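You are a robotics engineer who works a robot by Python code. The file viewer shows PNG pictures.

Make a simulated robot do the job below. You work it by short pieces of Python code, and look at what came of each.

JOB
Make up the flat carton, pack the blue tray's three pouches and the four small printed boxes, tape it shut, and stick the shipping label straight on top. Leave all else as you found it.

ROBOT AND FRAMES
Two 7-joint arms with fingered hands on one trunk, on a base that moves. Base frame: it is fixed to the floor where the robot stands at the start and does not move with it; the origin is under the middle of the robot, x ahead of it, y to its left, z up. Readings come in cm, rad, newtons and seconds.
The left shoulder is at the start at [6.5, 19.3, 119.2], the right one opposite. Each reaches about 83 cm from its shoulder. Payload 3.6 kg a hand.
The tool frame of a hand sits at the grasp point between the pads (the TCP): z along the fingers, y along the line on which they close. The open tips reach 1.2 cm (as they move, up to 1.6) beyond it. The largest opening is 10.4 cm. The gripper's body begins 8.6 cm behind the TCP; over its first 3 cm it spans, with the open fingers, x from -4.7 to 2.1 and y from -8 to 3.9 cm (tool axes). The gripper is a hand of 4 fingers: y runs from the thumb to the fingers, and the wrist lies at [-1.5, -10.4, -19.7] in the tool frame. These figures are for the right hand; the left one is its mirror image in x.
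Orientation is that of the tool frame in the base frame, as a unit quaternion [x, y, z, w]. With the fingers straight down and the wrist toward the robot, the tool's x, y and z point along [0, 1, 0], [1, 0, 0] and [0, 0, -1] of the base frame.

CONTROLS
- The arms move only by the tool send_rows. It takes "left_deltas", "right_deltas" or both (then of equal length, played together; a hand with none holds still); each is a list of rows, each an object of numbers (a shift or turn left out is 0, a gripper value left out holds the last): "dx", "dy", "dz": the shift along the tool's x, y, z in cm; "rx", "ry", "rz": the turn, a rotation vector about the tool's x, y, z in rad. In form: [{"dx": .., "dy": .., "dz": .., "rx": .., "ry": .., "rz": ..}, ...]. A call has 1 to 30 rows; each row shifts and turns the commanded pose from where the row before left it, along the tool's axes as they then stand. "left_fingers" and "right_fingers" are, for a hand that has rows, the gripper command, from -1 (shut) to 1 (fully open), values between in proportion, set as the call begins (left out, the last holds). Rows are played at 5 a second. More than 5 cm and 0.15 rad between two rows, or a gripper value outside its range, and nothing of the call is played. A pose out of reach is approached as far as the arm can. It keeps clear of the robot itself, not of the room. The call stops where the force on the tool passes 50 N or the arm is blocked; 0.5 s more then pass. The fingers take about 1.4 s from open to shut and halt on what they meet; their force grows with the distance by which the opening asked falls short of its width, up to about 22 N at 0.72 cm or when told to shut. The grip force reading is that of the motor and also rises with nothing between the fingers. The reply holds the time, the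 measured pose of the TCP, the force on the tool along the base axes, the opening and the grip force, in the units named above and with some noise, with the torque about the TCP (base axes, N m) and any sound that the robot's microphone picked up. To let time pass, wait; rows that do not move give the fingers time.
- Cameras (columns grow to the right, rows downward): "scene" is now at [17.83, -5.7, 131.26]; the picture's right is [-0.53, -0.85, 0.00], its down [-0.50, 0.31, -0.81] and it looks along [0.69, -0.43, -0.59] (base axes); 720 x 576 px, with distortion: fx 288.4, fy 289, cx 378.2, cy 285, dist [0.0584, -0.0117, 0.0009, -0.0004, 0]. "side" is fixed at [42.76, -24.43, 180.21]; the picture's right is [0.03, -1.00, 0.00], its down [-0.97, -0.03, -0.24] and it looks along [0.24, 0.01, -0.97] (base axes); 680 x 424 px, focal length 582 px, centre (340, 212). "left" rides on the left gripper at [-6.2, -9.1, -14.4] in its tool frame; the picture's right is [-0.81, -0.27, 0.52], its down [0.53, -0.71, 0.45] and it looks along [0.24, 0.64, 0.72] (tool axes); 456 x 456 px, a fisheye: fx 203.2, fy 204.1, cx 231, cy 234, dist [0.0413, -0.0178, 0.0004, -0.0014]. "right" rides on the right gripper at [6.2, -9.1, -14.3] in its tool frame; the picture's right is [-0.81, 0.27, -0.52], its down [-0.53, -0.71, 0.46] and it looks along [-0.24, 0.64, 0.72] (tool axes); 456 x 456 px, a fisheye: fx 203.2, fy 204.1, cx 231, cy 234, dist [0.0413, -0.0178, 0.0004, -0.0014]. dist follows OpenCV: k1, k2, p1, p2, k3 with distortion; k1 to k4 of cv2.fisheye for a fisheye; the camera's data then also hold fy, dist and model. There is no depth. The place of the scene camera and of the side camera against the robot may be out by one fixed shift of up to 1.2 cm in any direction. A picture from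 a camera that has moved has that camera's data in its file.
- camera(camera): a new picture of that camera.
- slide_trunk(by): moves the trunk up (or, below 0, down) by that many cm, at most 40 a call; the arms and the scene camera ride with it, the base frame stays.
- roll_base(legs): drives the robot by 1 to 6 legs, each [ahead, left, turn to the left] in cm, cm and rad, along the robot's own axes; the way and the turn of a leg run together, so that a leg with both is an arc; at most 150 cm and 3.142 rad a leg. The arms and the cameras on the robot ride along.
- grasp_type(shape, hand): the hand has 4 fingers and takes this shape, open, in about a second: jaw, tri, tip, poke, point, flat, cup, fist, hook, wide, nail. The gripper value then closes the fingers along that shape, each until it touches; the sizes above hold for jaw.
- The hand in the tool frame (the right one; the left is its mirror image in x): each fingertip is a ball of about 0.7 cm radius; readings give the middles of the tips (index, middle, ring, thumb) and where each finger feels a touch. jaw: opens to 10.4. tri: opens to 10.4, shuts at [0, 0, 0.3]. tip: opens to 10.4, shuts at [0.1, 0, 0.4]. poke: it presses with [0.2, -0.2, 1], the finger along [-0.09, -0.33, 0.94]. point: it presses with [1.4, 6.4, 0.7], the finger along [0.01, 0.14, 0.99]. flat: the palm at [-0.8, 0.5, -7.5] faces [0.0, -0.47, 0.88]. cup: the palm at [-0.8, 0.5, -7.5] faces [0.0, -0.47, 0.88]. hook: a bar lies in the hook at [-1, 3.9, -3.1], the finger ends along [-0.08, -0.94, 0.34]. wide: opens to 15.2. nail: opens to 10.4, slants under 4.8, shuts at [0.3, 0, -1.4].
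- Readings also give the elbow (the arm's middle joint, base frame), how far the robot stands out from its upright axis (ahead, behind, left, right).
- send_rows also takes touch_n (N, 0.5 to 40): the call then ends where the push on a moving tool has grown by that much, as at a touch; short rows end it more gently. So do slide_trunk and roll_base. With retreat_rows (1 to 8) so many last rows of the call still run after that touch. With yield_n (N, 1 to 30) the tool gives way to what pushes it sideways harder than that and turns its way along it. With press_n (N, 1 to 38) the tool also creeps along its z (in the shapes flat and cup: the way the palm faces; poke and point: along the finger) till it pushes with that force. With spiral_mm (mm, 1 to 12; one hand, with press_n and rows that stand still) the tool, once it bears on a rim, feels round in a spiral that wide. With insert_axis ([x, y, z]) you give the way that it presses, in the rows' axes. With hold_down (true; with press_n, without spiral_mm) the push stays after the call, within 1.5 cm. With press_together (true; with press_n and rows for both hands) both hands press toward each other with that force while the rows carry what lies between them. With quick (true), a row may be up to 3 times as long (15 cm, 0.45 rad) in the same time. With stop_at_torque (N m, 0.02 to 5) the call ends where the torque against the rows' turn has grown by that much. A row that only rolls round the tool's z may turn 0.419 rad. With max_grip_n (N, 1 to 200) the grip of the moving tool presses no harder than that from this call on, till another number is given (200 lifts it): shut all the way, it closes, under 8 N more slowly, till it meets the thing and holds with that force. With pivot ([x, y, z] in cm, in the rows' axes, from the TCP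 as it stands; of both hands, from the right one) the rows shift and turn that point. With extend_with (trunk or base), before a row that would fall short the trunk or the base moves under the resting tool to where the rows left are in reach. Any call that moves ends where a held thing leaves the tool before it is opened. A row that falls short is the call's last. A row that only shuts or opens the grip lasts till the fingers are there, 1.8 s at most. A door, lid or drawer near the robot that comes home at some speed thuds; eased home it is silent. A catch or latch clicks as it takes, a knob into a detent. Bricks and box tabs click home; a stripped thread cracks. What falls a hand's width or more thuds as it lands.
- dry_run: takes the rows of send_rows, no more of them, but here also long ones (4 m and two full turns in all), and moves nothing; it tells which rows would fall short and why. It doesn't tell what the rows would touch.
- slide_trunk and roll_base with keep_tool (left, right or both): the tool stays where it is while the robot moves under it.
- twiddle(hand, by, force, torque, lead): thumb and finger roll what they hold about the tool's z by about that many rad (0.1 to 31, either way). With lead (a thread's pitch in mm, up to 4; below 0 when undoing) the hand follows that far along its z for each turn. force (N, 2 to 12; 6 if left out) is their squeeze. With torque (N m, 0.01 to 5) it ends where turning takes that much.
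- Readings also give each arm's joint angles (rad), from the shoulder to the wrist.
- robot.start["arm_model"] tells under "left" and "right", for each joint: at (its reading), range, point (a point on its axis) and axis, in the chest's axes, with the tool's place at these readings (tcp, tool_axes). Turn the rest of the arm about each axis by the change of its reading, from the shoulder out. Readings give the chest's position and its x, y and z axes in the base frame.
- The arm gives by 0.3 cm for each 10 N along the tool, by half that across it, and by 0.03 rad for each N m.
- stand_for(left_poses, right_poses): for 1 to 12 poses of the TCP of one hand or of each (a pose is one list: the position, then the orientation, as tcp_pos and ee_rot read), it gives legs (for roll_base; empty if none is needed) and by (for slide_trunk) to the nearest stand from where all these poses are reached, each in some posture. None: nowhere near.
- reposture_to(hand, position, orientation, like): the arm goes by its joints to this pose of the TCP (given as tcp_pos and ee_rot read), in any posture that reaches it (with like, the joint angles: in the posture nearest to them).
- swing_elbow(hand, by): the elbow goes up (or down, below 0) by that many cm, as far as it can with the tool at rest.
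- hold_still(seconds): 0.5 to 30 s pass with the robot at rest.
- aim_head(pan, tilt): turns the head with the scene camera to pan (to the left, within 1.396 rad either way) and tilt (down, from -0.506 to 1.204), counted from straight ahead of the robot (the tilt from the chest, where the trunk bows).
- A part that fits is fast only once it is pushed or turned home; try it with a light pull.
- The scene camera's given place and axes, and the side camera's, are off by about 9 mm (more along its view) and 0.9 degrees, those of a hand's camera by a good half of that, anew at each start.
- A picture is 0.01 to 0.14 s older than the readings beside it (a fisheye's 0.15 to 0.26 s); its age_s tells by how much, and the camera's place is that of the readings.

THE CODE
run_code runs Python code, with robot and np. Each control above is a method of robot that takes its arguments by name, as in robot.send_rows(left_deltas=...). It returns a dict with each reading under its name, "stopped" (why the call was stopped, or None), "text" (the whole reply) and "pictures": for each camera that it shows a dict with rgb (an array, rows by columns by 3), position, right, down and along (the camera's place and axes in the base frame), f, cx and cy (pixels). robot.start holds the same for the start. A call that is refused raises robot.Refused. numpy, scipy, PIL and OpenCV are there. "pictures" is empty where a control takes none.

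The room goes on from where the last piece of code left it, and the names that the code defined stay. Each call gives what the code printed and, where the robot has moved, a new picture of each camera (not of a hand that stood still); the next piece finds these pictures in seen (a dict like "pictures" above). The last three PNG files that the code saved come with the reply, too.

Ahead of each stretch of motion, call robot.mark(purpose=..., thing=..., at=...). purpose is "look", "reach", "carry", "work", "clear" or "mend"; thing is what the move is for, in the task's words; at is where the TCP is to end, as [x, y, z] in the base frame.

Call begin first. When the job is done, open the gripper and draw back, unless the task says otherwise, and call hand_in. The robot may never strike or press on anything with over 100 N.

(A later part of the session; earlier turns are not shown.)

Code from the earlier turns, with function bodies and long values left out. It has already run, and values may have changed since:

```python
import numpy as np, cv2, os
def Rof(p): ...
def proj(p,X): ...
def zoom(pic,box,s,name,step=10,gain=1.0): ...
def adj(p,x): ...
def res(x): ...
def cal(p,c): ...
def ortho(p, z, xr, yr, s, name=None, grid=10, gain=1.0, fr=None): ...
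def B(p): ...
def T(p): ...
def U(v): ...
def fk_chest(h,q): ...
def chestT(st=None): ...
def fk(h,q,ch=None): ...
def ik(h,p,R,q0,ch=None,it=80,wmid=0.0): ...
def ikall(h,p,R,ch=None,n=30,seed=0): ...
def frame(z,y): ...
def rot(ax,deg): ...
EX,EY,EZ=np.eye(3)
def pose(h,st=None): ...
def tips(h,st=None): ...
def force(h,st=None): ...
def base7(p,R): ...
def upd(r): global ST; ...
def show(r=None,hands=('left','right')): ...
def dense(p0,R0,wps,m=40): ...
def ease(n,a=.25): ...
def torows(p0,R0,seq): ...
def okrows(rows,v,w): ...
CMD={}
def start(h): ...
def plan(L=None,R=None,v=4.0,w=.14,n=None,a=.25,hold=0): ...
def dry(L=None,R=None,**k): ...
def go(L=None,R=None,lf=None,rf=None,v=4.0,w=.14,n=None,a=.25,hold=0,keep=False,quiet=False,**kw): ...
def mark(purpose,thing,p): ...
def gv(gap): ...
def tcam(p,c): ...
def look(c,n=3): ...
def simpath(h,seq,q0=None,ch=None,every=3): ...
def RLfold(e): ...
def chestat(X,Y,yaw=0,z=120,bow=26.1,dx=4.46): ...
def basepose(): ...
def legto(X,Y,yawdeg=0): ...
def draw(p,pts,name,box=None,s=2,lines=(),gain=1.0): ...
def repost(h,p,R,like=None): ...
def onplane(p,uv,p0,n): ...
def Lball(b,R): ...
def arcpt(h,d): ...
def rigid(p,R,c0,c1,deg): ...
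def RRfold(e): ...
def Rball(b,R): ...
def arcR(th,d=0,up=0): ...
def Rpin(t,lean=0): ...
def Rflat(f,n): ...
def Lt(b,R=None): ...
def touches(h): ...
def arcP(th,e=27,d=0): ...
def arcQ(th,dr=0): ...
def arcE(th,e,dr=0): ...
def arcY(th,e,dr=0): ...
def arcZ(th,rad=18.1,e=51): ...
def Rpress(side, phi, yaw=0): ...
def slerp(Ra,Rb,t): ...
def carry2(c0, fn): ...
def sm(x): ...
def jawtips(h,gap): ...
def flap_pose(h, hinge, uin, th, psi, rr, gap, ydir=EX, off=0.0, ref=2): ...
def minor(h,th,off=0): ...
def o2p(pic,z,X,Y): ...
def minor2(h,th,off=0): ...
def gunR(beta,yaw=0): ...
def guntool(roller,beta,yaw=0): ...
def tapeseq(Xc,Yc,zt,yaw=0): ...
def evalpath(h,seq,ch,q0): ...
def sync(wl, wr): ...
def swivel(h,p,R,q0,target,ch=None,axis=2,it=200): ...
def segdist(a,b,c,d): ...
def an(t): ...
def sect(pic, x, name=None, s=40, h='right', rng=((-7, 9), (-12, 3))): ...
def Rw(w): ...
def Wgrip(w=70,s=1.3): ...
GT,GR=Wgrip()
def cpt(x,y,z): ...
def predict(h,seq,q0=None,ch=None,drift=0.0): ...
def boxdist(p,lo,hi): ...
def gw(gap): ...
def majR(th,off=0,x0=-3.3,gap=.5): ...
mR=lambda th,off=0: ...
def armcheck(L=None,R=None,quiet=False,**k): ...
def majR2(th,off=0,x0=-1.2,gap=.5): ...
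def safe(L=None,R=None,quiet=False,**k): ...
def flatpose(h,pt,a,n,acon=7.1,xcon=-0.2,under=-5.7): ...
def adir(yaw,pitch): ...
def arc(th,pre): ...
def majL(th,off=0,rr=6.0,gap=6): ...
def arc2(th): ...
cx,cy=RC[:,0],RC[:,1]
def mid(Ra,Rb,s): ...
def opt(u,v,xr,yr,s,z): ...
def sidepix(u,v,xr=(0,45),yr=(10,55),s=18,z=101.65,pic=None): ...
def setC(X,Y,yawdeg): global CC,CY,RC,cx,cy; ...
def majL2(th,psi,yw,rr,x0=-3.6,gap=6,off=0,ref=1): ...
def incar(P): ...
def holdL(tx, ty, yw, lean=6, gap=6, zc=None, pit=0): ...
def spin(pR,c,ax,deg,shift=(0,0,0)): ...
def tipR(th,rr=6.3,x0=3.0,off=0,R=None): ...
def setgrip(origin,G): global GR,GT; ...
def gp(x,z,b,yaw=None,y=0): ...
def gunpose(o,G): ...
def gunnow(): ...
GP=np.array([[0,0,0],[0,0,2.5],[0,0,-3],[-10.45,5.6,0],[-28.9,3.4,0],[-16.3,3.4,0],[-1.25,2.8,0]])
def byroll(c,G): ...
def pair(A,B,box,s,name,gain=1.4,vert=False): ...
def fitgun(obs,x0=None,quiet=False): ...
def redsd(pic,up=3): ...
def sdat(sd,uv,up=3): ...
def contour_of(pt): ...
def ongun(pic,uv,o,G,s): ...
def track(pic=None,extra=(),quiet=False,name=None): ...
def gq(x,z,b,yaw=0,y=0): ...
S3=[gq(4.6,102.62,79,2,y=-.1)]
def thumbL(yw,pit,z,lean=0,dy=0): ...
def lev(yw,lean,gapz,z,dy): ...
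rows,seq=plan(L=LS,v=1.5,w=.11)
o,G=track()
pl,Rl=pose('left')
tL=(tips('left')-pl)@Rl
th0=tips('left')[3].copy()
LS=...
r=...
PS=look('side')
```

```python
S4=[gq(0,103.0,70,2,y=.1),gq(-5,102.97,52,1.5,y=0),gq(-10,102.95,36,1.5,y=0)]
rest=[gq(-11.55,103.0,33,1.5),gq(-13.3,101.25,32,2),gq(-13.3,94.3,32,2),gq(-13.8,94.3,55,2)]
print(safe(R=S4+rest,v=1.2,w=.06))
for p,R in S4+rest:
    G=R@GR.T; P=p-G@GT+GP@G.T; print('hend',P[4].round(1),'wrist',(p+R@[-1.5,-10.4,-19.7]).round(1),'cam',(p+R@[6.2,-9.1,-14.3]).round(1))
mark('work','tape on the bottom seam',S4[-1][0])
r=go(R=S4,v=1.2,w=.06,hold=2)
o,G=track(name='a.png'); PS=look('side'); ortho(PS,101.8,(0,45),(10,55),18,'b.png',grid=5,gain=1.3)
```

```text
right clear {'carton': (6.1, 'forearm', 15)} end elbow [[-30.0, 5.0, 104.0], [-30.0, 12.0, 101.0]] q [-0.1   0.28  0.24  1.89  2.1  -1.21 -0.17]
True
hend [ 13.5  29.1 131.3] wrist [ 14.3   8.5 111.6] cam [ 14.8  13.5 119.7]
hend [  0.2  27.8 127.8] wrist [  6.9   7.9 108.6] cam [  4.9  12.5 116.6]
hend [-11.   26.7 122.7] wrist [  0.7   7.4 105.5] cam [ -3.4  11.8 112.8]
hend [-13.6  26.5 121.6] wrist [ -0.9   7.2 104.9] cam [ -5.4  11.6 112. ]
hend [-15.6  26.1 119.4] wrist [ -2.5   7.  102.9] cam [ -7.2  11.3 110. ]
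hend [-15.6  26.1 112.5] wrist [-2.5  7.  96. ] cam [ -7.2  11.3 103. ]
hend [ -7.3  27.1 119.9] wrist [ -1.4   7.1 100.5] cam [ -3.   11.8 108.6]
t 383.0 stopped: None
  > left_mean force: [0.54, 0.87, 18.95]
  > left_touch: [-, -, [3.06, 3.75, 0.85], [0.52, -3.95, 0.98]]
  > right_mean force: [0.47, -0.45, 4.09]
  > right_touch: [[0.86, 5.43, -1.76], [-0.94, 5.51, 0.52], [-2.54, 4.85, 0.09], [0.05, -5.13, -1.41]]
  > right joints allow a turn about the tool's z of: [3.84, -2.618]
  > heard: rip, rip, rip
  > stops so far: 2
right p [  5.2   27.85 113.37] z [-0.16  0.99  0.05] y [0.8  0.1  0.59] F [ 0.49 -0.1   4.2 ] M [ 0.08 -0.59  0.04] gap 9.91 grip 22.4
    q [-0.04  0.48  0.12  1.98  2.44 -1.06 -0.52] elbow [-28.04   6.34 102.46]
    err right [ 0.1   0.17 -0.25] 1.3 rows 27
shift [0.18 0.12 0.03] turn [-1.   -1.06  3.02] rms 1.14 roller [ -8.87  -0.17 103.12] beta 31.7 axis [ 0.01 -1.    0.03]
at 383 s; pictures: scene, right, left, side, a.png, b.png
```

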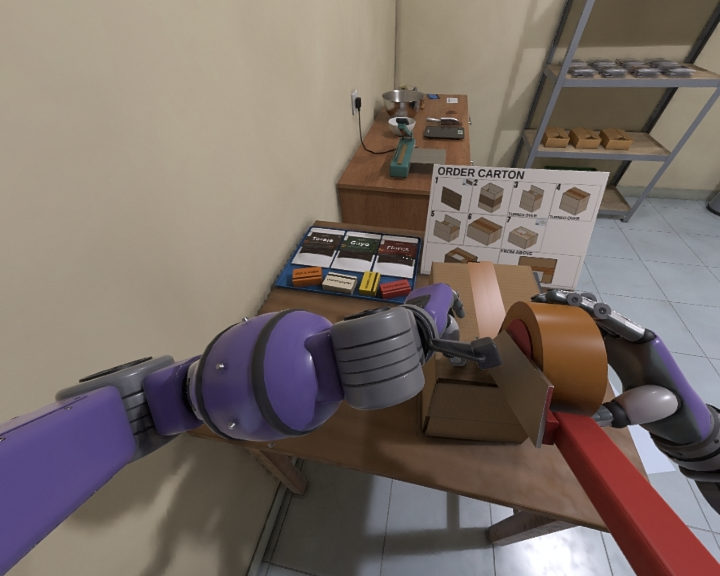

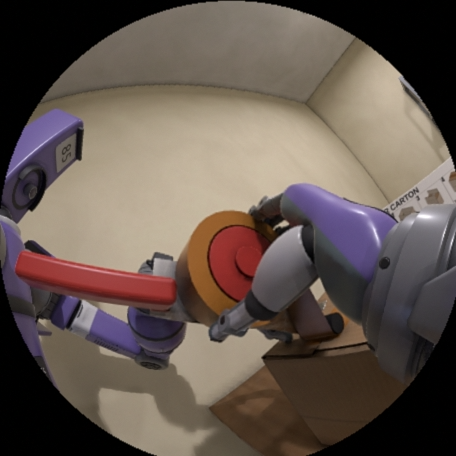

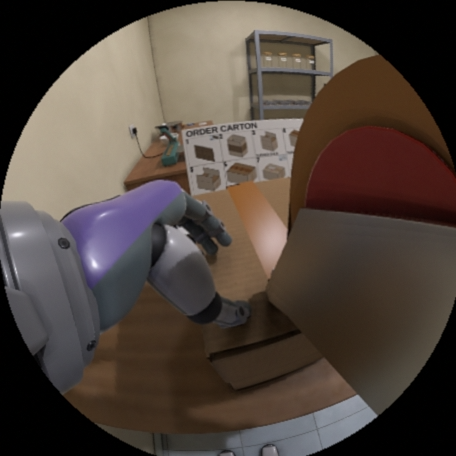

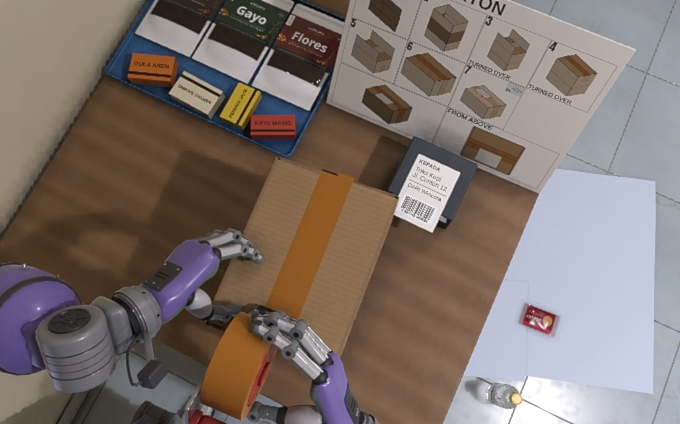

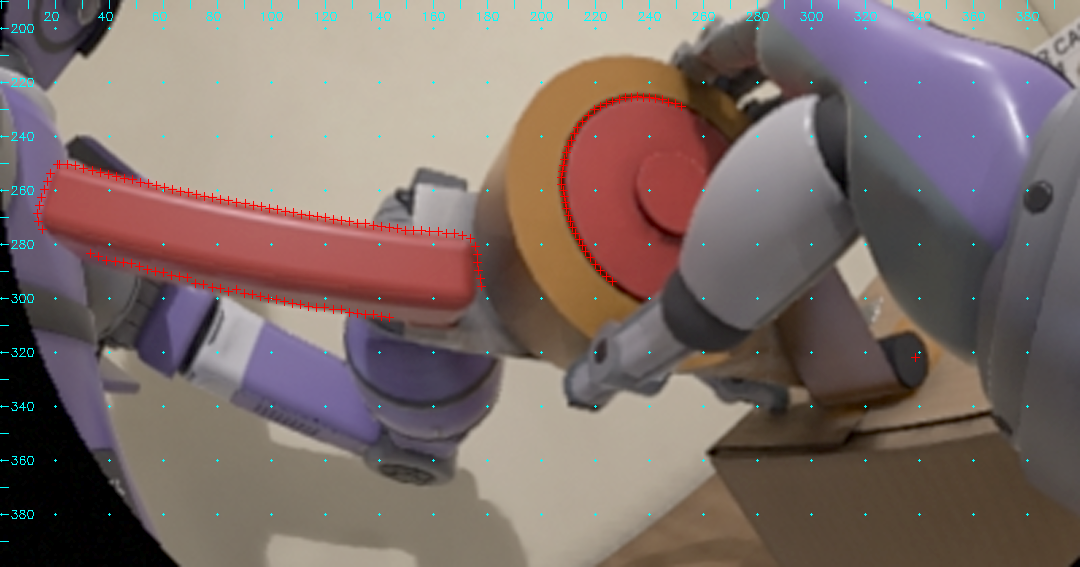

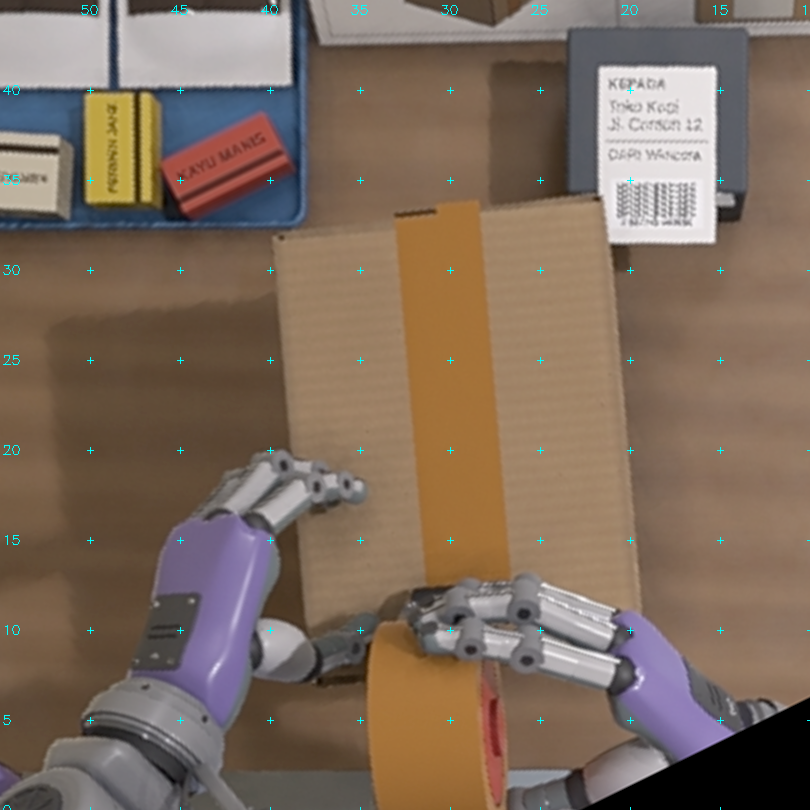

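```python
S5=[gq(-12.3,102.95,32,1.8),gq(-12.85,102.6,31,2),gq(-12.9,101.6,31,2),gq(-12.85,99.8,31,2)]
r=go(R=S5,v=.55,w=.04,hold=2)
o,G=track(name='a.png'); PL=look('left'); PR=look('right'); zoom(PR,(230,270,400,420),5.5,'b.png',gain=1.6)
```

```text
t 387.3 stopped: None
  > left_mean force: [2.67, 0.22, 18.67]
  > left_touch: [-, -, [3.15, 3.87, 0.87], [0.46, -4.07, 1.07]]
  > right_mean force: [-1.03, -0.34, 10.7]
  > right_touch: [[1.27, 5.87, -1.22], [-0.67, 5.63, 0.31], [-2.44, 4.72, 0.04], [-0.05, -4.56, -1.33]]
  > right joints allow a turn about the tool's z of: [3.142, -2.443]
  > heard: rip
  > stops so far: 2
right p [  1.12  27.18 110.45] z [-0.18  0.98  0.04] y [0.74 0.1  0.67] F [-0.42 -1.96 10.  ] M [ 0.18 -1.26 -0.03] gap 9.82 grip 21.8
    q [-0.14  0.41  0.16  1.94  2.47 -1.23 -0.69] elbow [-30.45   7.97 102.14]
    err right [-0.24 -0.13  0.47] 1.9 rows 19
shift [-0.4   0.71 -0.3 ] turn [-1.85  3.49 13.2 ] rms 2.03 roller [-10.72   0.84 103.02] beta 16.0 axis [ 0.1  -0.99  0.  ]
at 387 s; pictures: scene, right, side, a.png, b.png
```

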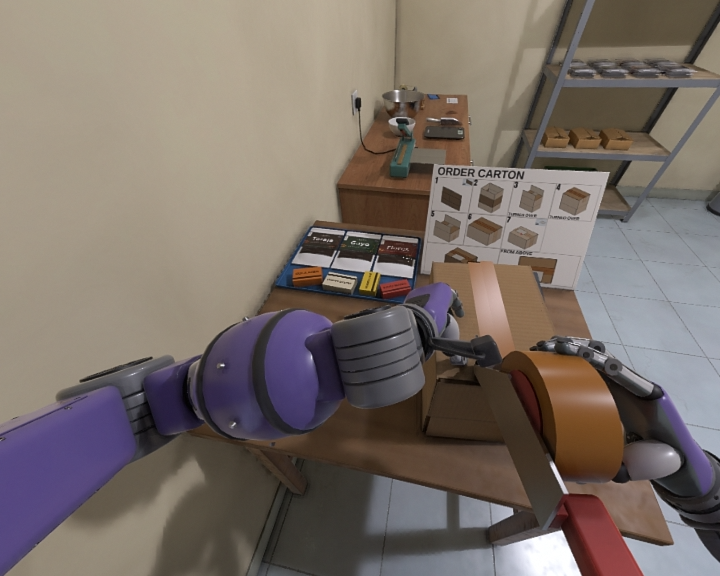

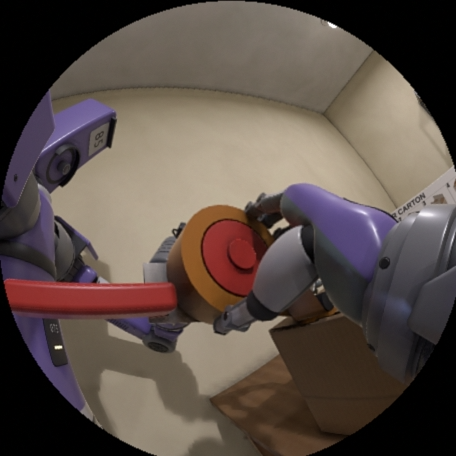

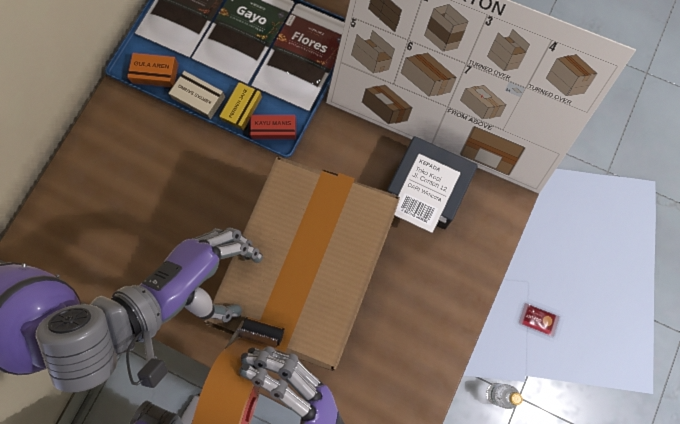

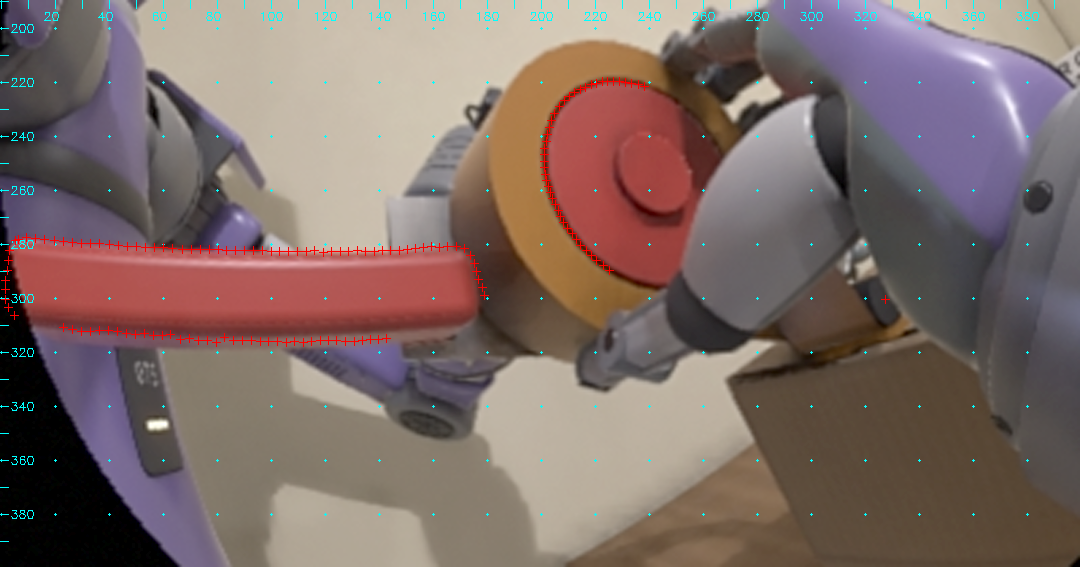

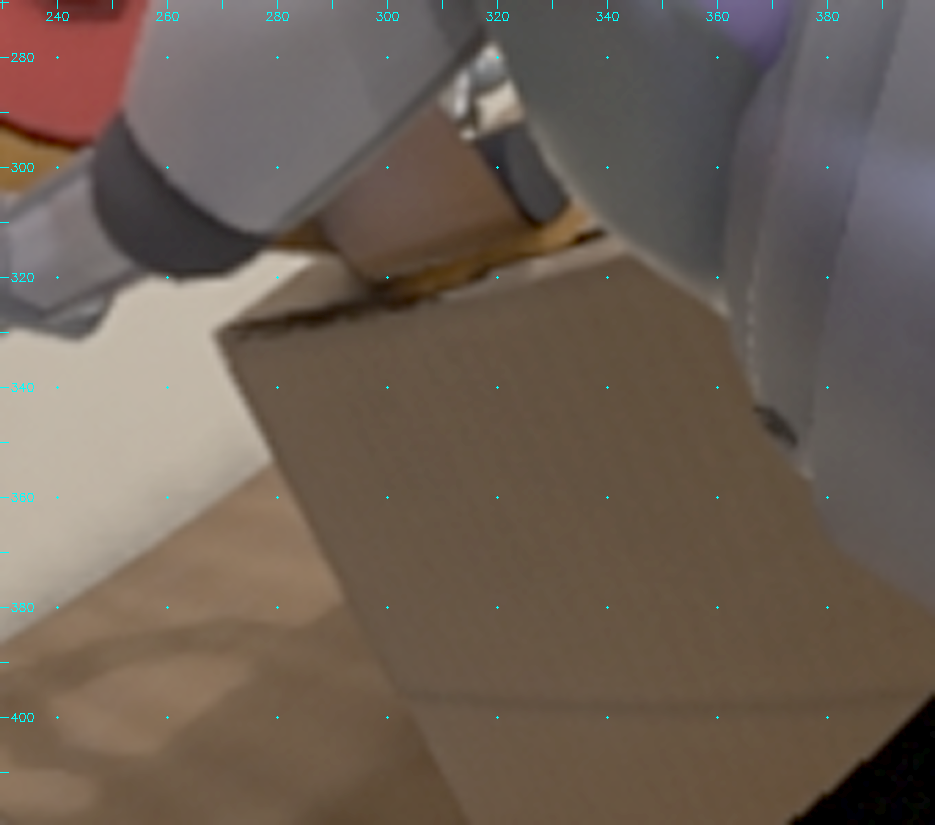

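```python
setgrip(o,G); o,G=track(PR); setgrip(o,G)
S6=[gq(-10.7,103.75,24,3,y=.4)]
if safe(R=S6,v=.6,w=.04,quiet=True):
    mark('mend','tape gun',S6[-1][0])
    r=go(R=S6,v=.6,w=.04,hold=2)
    o,G=track(name='a.png'); PS=look('side'); ortho(PS,103,(0,25),(18,43),30,'b.png',grid=5,gain=1.3)
```

```text
shift [-0.   -0.   -0.01] turn [-0.2   0.01  0.01] rms 2.1 roller [-10.72   0.83 103.02] beta 16.0 axis [ 0.11 -0.99  0.01]
t 389.2 stopped: None
  > left_mean force: [0.54, -0.05, 16.47]
  > left_touch: [-, -, [3.12, 4.01, 0.82], [0.51, -3.85, 0.95]]
  > right_mean force: [-0.15, -0.29, 4.93]
  > right_touch: [[0.87, 5.79, -1.23], [-0.82, 5.54, 0.43], -, [0.09, -4.69, -1.39]]
  > right joints allow a turn about the tool's z of: [2.967, -2.618]
  > stops so far: 2
right p [  2.14  27.36 112.21] z [-0.12  0.99  0.05] y [0.84 0.08 0.54] F [-0.95 -1.76  5.7 ] M [ 0.01 -0.62 -0.03] gap 9.81 grip 21.9
    q [-0.2   0.47  0.18  2.05  2.44 -1.04 -0.52] elbow [-31.94   6.18 102.97]
    err right [-0.03  0.07 -0.1 ] 1.3 rows 7
shift [-0.1  -0.12 -0.13] turn [ 0.05  2.62 -2.12] rms 1.69 roller [-11.46   1.08 103.17] beta 27.5 axis [ 0.1  -1.   -0.02]
at 389 s; pictures: scene, right, side, a.png, b.png
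```

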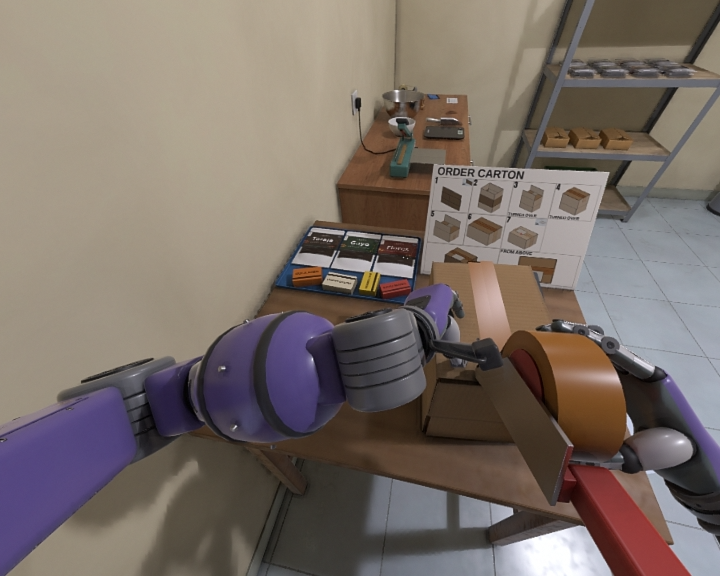

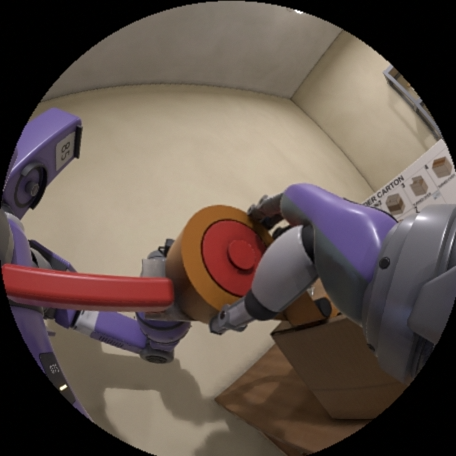

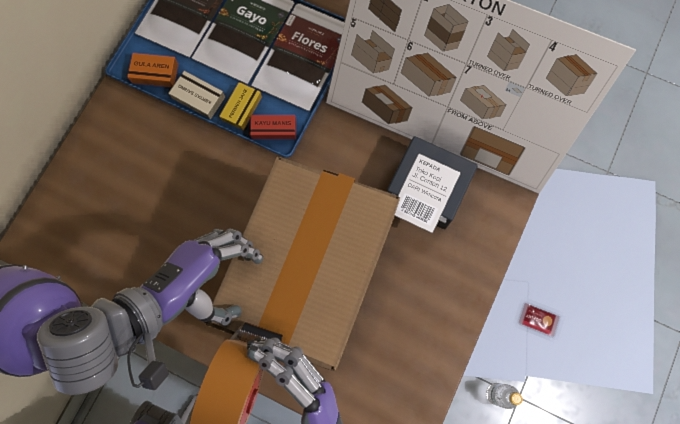

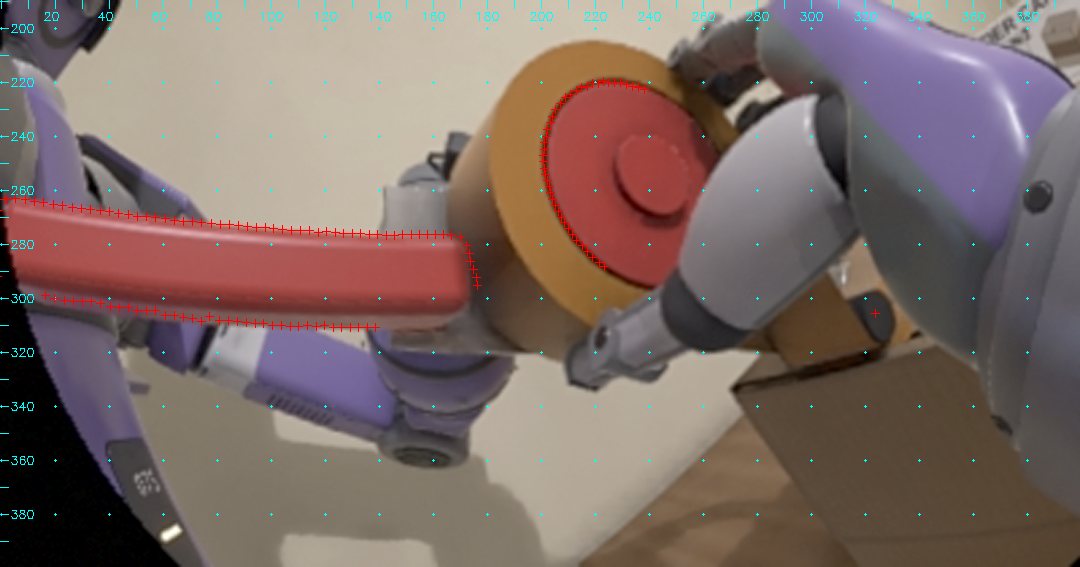

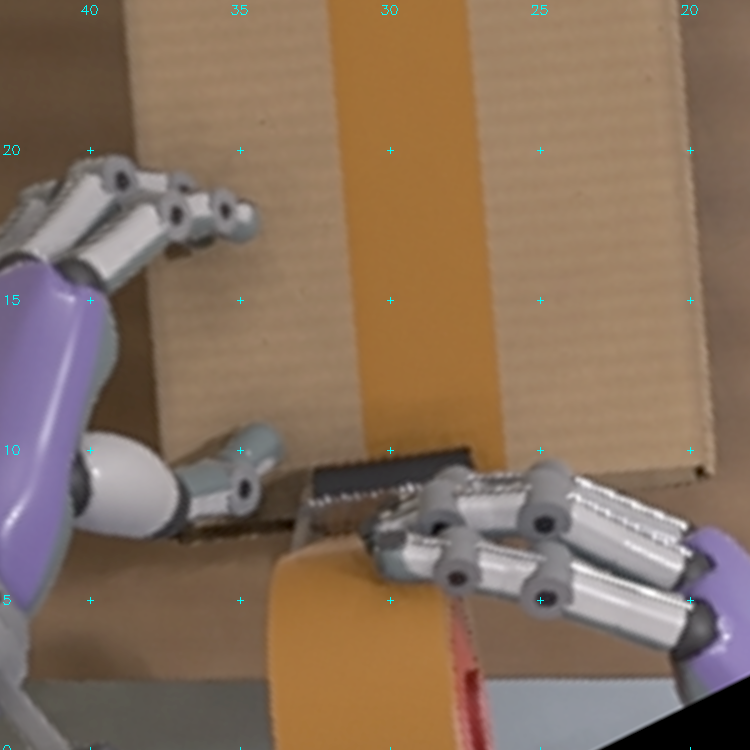

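```python
setgrip(o,G)
S7=[gq(-12.3,103.25,28,2.5,y=.45),gq(-13.35,102.95,28,2,y=-.1),gq(-13.45,101.8,28,2,y=-.15),gq(-12.7,101.2,28,2,y=-.15)]
if safe(R=S7,v=.5,w=.04,quiet=True):
    mark('work','tape on the bottom seam',S7[-1][0])
    r=go(R=S7,v=.5,w=.04,hold=2)
    o,G=track(name='a.png'); PS=look('side'); ortho(PS,101.8,(0,25),(18,43),30,'b.png',grid=5,gain=1.3)
```

```text
t 393.1 stopped: None
  > left_mean force: [2.15, -0.11, 18.82]
  > left_touch: [-, -, [3.13, 3.69, 0.92], [0.53, -3.88, 1.07]]
  > right_mean force: [-5.78, 1.56, -4.49]
  > right_touch: [[0.81, 5.56, -1.07], [-0.65, 5.3, 0.33], -, [0.07, -4.91, -1.47]]
  > right joints allow a turn about the tool's z of: [3.142, -2.618]
  > heard: rip
  > stops so far: 2
right p [  0.9   26.72 110.  ] z [-0.07  1.    0.02] y [0.87 0.05 0.5 ] F [-7.   -0.81 -4.7 ] M [-0.16  0.62  0.13] gap 9.89 grip 22.4
    q [-0.3   0.46  0.21  2.07  2.42 -1.03 -0.56] elbow [-34.99   6.5  104.11]
    err right [-0.03  0.06 -0.35] 2.4 rows 17
shift [-0.27  0.12 -0.12] turn [1.7  6.14 0.15] rms 1.26 roller [-13.37   1.31 100.88] beta 30.3 axis [ 0.12 -0.99 -0.08]
at 393 s; pictures: scene, right, side, a.png, b.png
```

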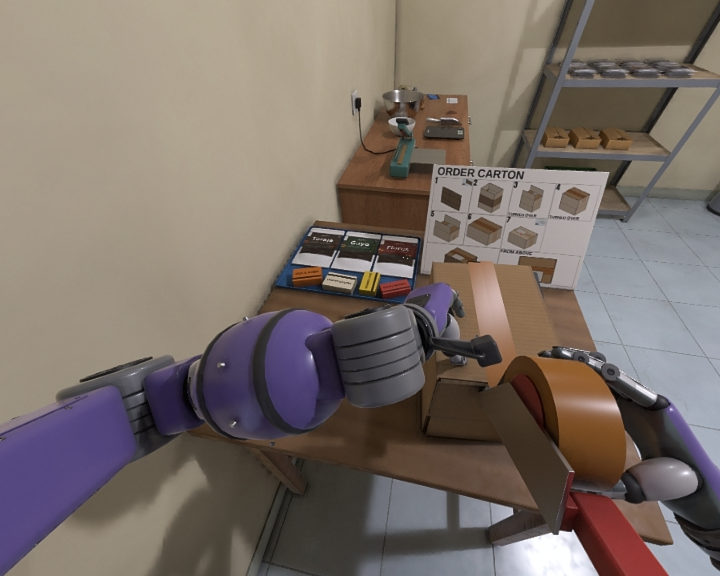

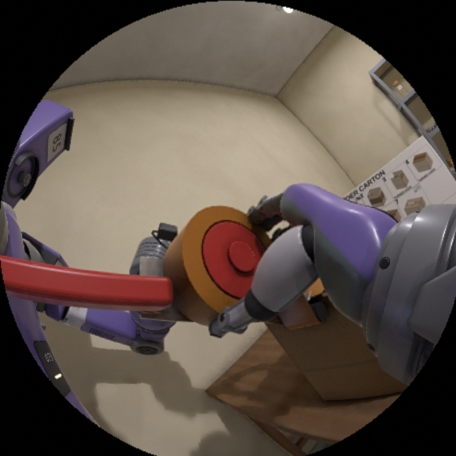

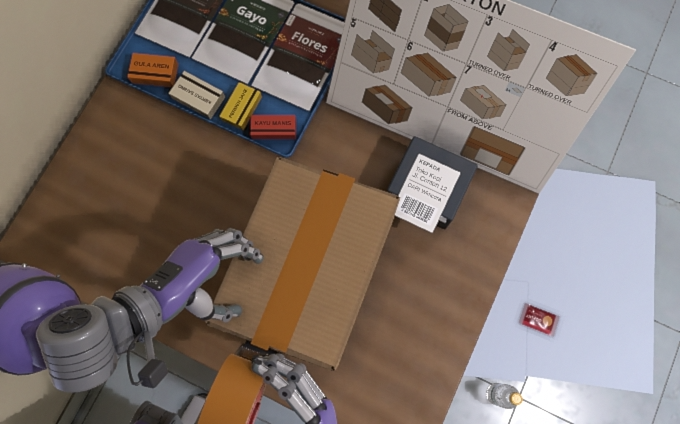

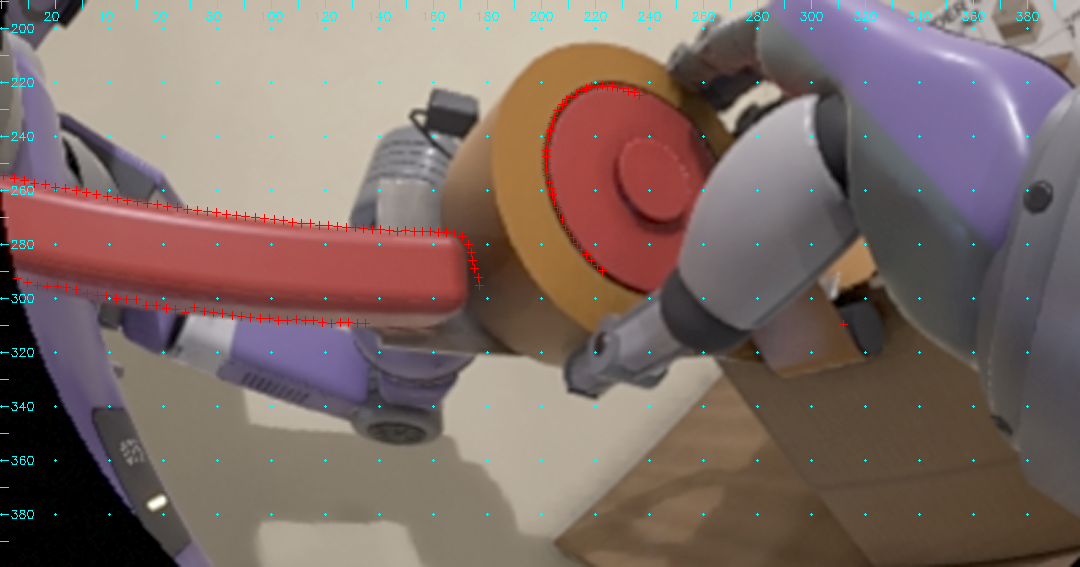

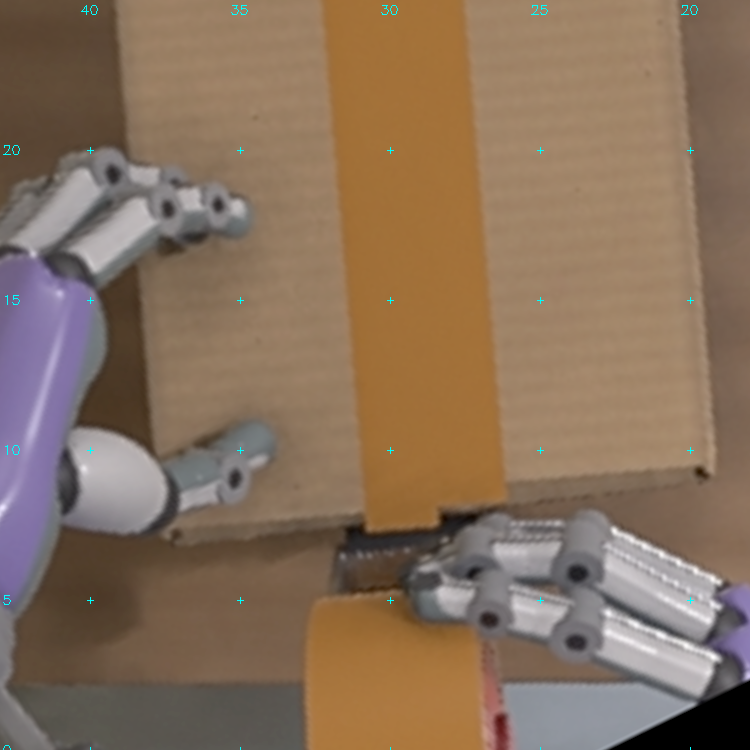

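```python
PR=look('right')
o,G=track(PR,extra=[(PR,[0.1,0,2.5],(320,310),2),(PS,[0,0,-2.6],proj(PS,np.array([6.5,31.55,101.8])),1)],name='a.png'); setgrip(o,G)
pc,Rc=start('right'); S8=[(pc+[0,0,-6.5]-cx*.05-cy*.15,Rc)]
print(incar(tips('right')-[0,0,6.5]))
if safe(R=S8,v=.8,quiet=True):
    r=go(R=S8,v=.8,hold=2)
    PR=look('right'); o,G=track(PR,name='a.png'); PC=look('scene'); PL=look('left'); zoom(PR,(230,260,400,420),5.5,'b.png',gain=1.6); zoom(PL,(190,250,400,420),4.5,'c.png',gain=1.6)
```

```text
shift [-0.03  0.01  0.06] turn [ 0.3   1.94 -1.21] rms 1.55 roller [-13.37   0.23 100.48] beta 31.6 axis [ 0.07 -1.   -0.02]
[[-14.52  -1.59 107.33]
 [-14.02  -1.09 105.54]
 [-13.6   -1.45 103.6 ]
 [-24.29  -1.22 100.78]]
t 396.0 stopped: None
  > left_mean force: [2.8, -0.02, 18.63]
  > left_touch: [-, -, [3.07, 3.82, 0.82], [0.51, -3.89, 1.13]]
  > right_mean force: [-8.71, 2.6, -2.97]
  > right_touch: [[0.96, 5.58, -1.15], [-0.61, 5.3, 0.39], -, [-0.17, -4.92, -1.34]]
  > right joints allow a turn about the tool's z of: [4.014, -2.269]
  > heard: rip
  > stops so far: 2
right p [  0.7   26.39 103.31] z [-0.07  1.    0.02] y [0.87 0.05 0.49] F [-9.53 -1.32 -3.1 ] M [-0.12  0.72  0.08] gap 9.92 grip 21.6
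    q [-0.26  0.38  0.17  1.85  2.4  -1.17 -0.7 ] elbow [-34.19   9.   102.83]
    err right [-0.17 -0.18 -0.19] 0.3 rows 12
shift [-0.08  0.06 -0.18] turn [0.52 0.97 1.12] rms 1.37 roller [-13.52   0.34  93.98] beta 30.8 axis [ 0.08 -1.   -0.04]
at 396 s; pictures: scene, right, side, a.png, b.png, c.png
```

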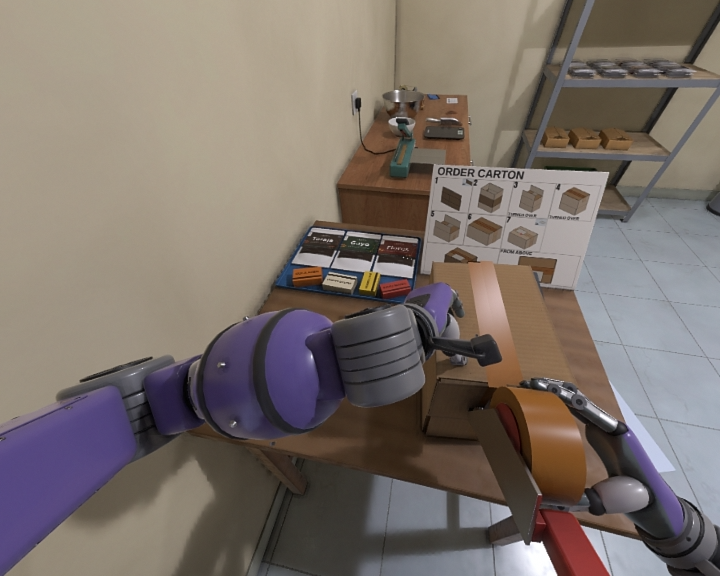

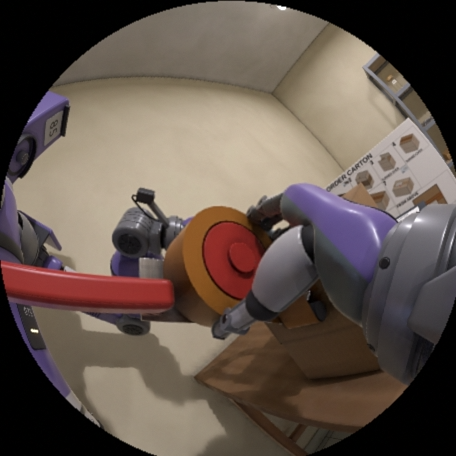

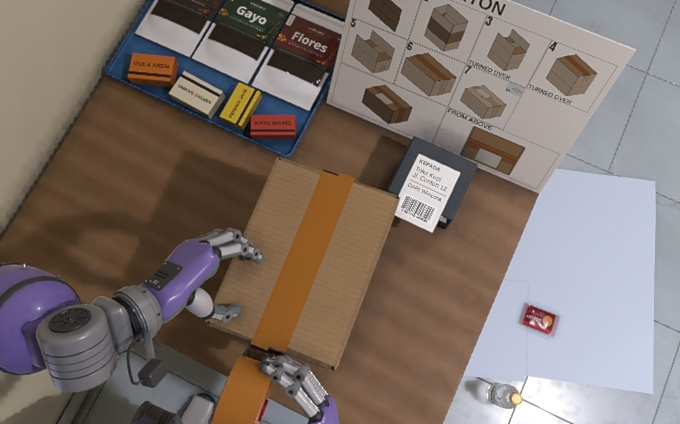

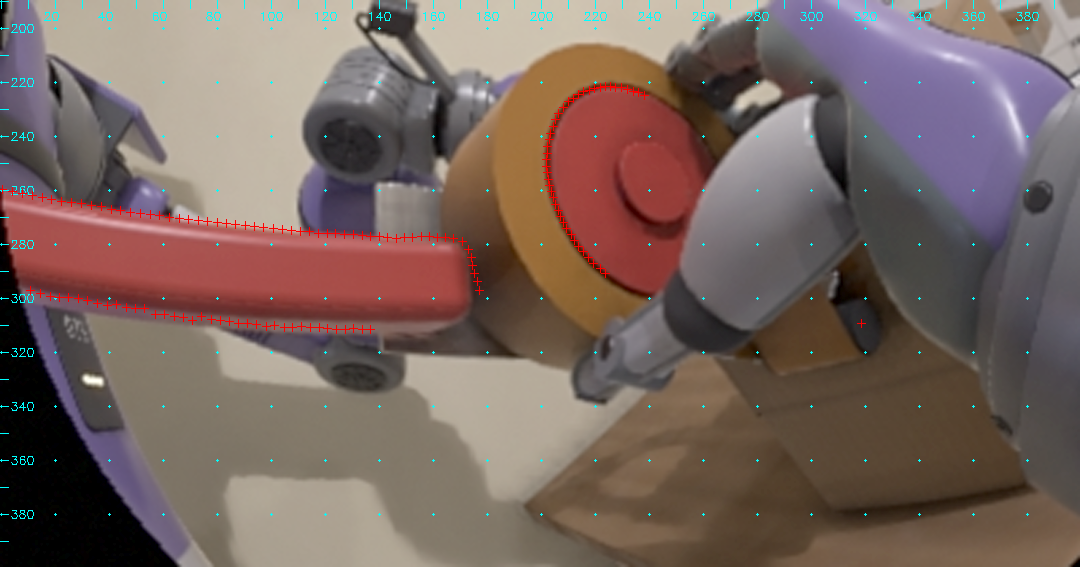

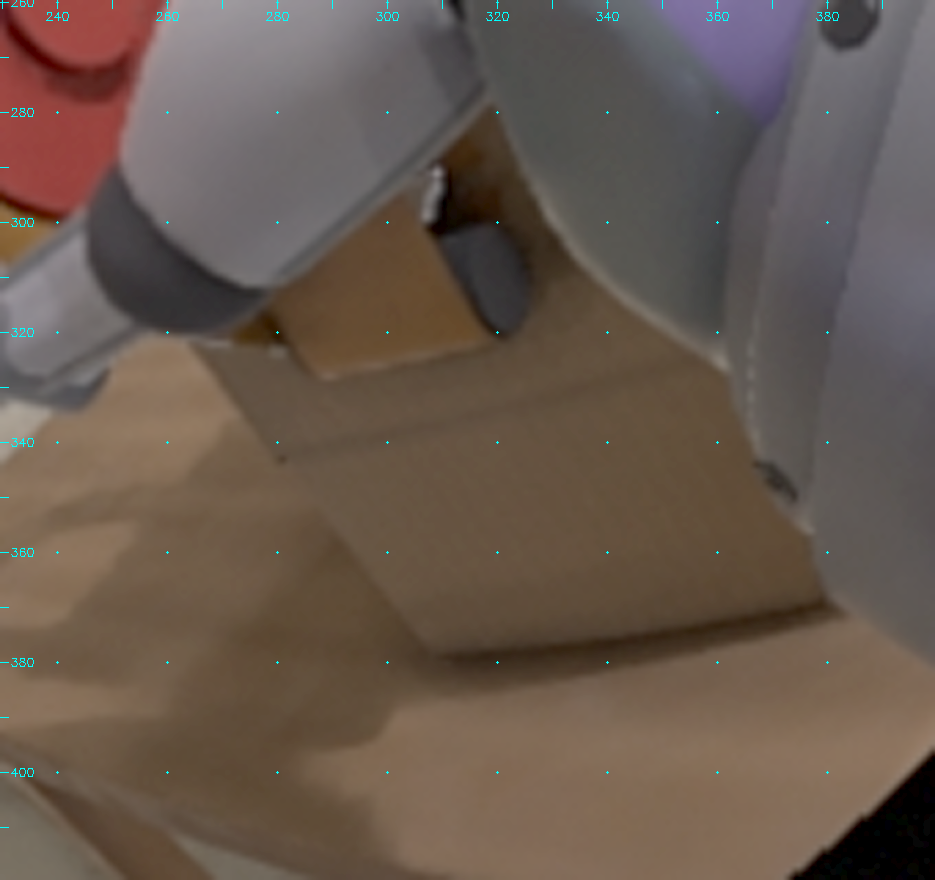

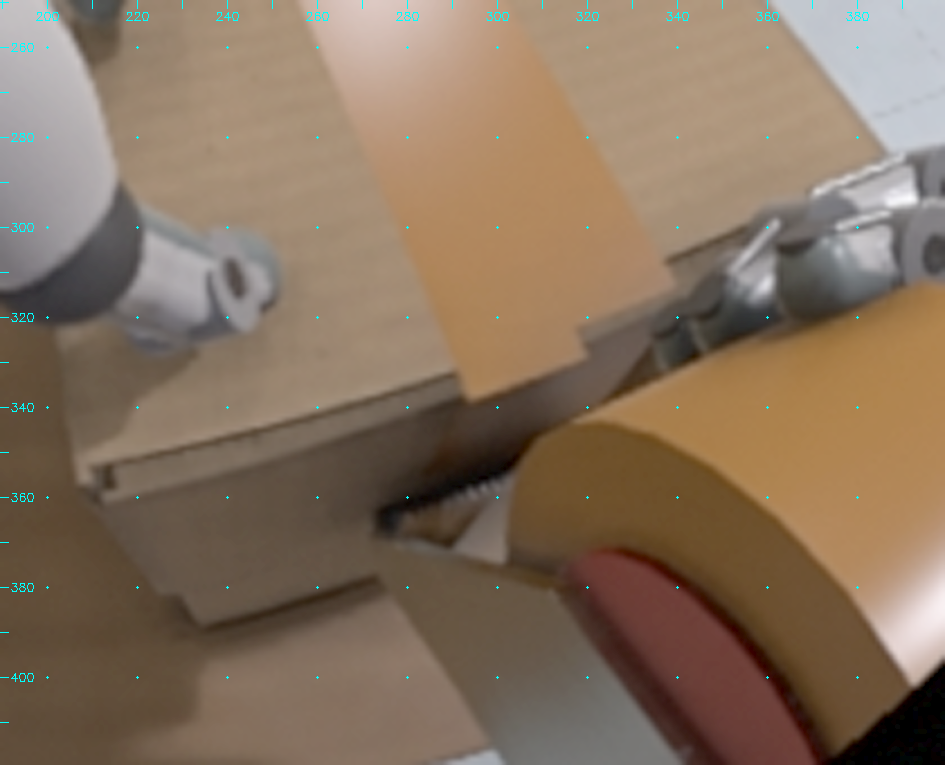

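```python
setgrip(o,G); P0=start('right'); ax=-G[:,2]
S9=[spin(P0,o,ax,9,-cx*.1+[0,0,.15]),spin(P0,o,ax,18,-cx*.25+[0,0,.3])]
t0=(tips('right')-pose('right')[0])@pose('right')[1]
for p,R in S9: print(incar(t0@R.T+p).round(1).tolist())
if safe(R=S9,v=1,w=.04,quiet=True):
    mark('work','tape gun blade',S9[-1][0])
    r=go(R=S9,v=1,w=.04,hold=2)
    PR=look('right'); o,G=track(PR,name='a.png'); PL=look('left'); zoom(PR,(230,260,400,420),5.5,'b.png',gain=1.6); zoom(PL,(190,250,400,420),4.5,'c.png',gain=1.6)
```

```text
[[-12.8, -1.7, 107.2], [-12.7, -1.3, 105.6], [-12.4, -1.6, 103.5], [-23.4, -1.5, 102.1]]
[[-10.9, -1.5, 107.1], [-11.0, -1.2, 105.5], [-11.1, -1.5, 103.4], [-22.2, -1.4, 103.7]]
t 398.9 stopped: None
  > left_mean force: [0.36, 0.08, 17.54]
  > left_touch: [-, -, [3.15, 3.94, 0.78], [0.53, -3.79, 0.93]]
  > right_mean force: [-6.73, 2.08, -4.72]
  > right_touch: [[0.89, 5.59, -1.03], [-0.66, 5.33, 0.32], [-2.39, 4.71, 0.1], [-0.18, -4.93, -1.53]]
  > right joints allow a turn about the tool's z of: [3.665, -2.793]
  > stops so far: 2
right p [  3.73  26.81 105.32] z [-0.07  1.   -0.  ] y [0.98 0.07 0.21] F [-7.76 -0.61 -4.5 ] M [-0.09  0.24  0.22] gap 9.92 grip 22.1
    q [-0.27  0.57  0.1   2.    2.32 -0.88 -0.32] elbow [-33.07   3.83 105.27]
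    err right [ 0.1  -0.01  0.21] 0.6 rows 12
shift [-0.08 -0.23 -0.03] turn [-0.39 -0.37  1.9 ] rms 1.41 roller [-13.38   0.27  94.53] beta 46.3 axis [ 0.08 -1.   -0.03]
at 399 s; pictures: scene, right, left, side, a.png, b.png, c.png
```

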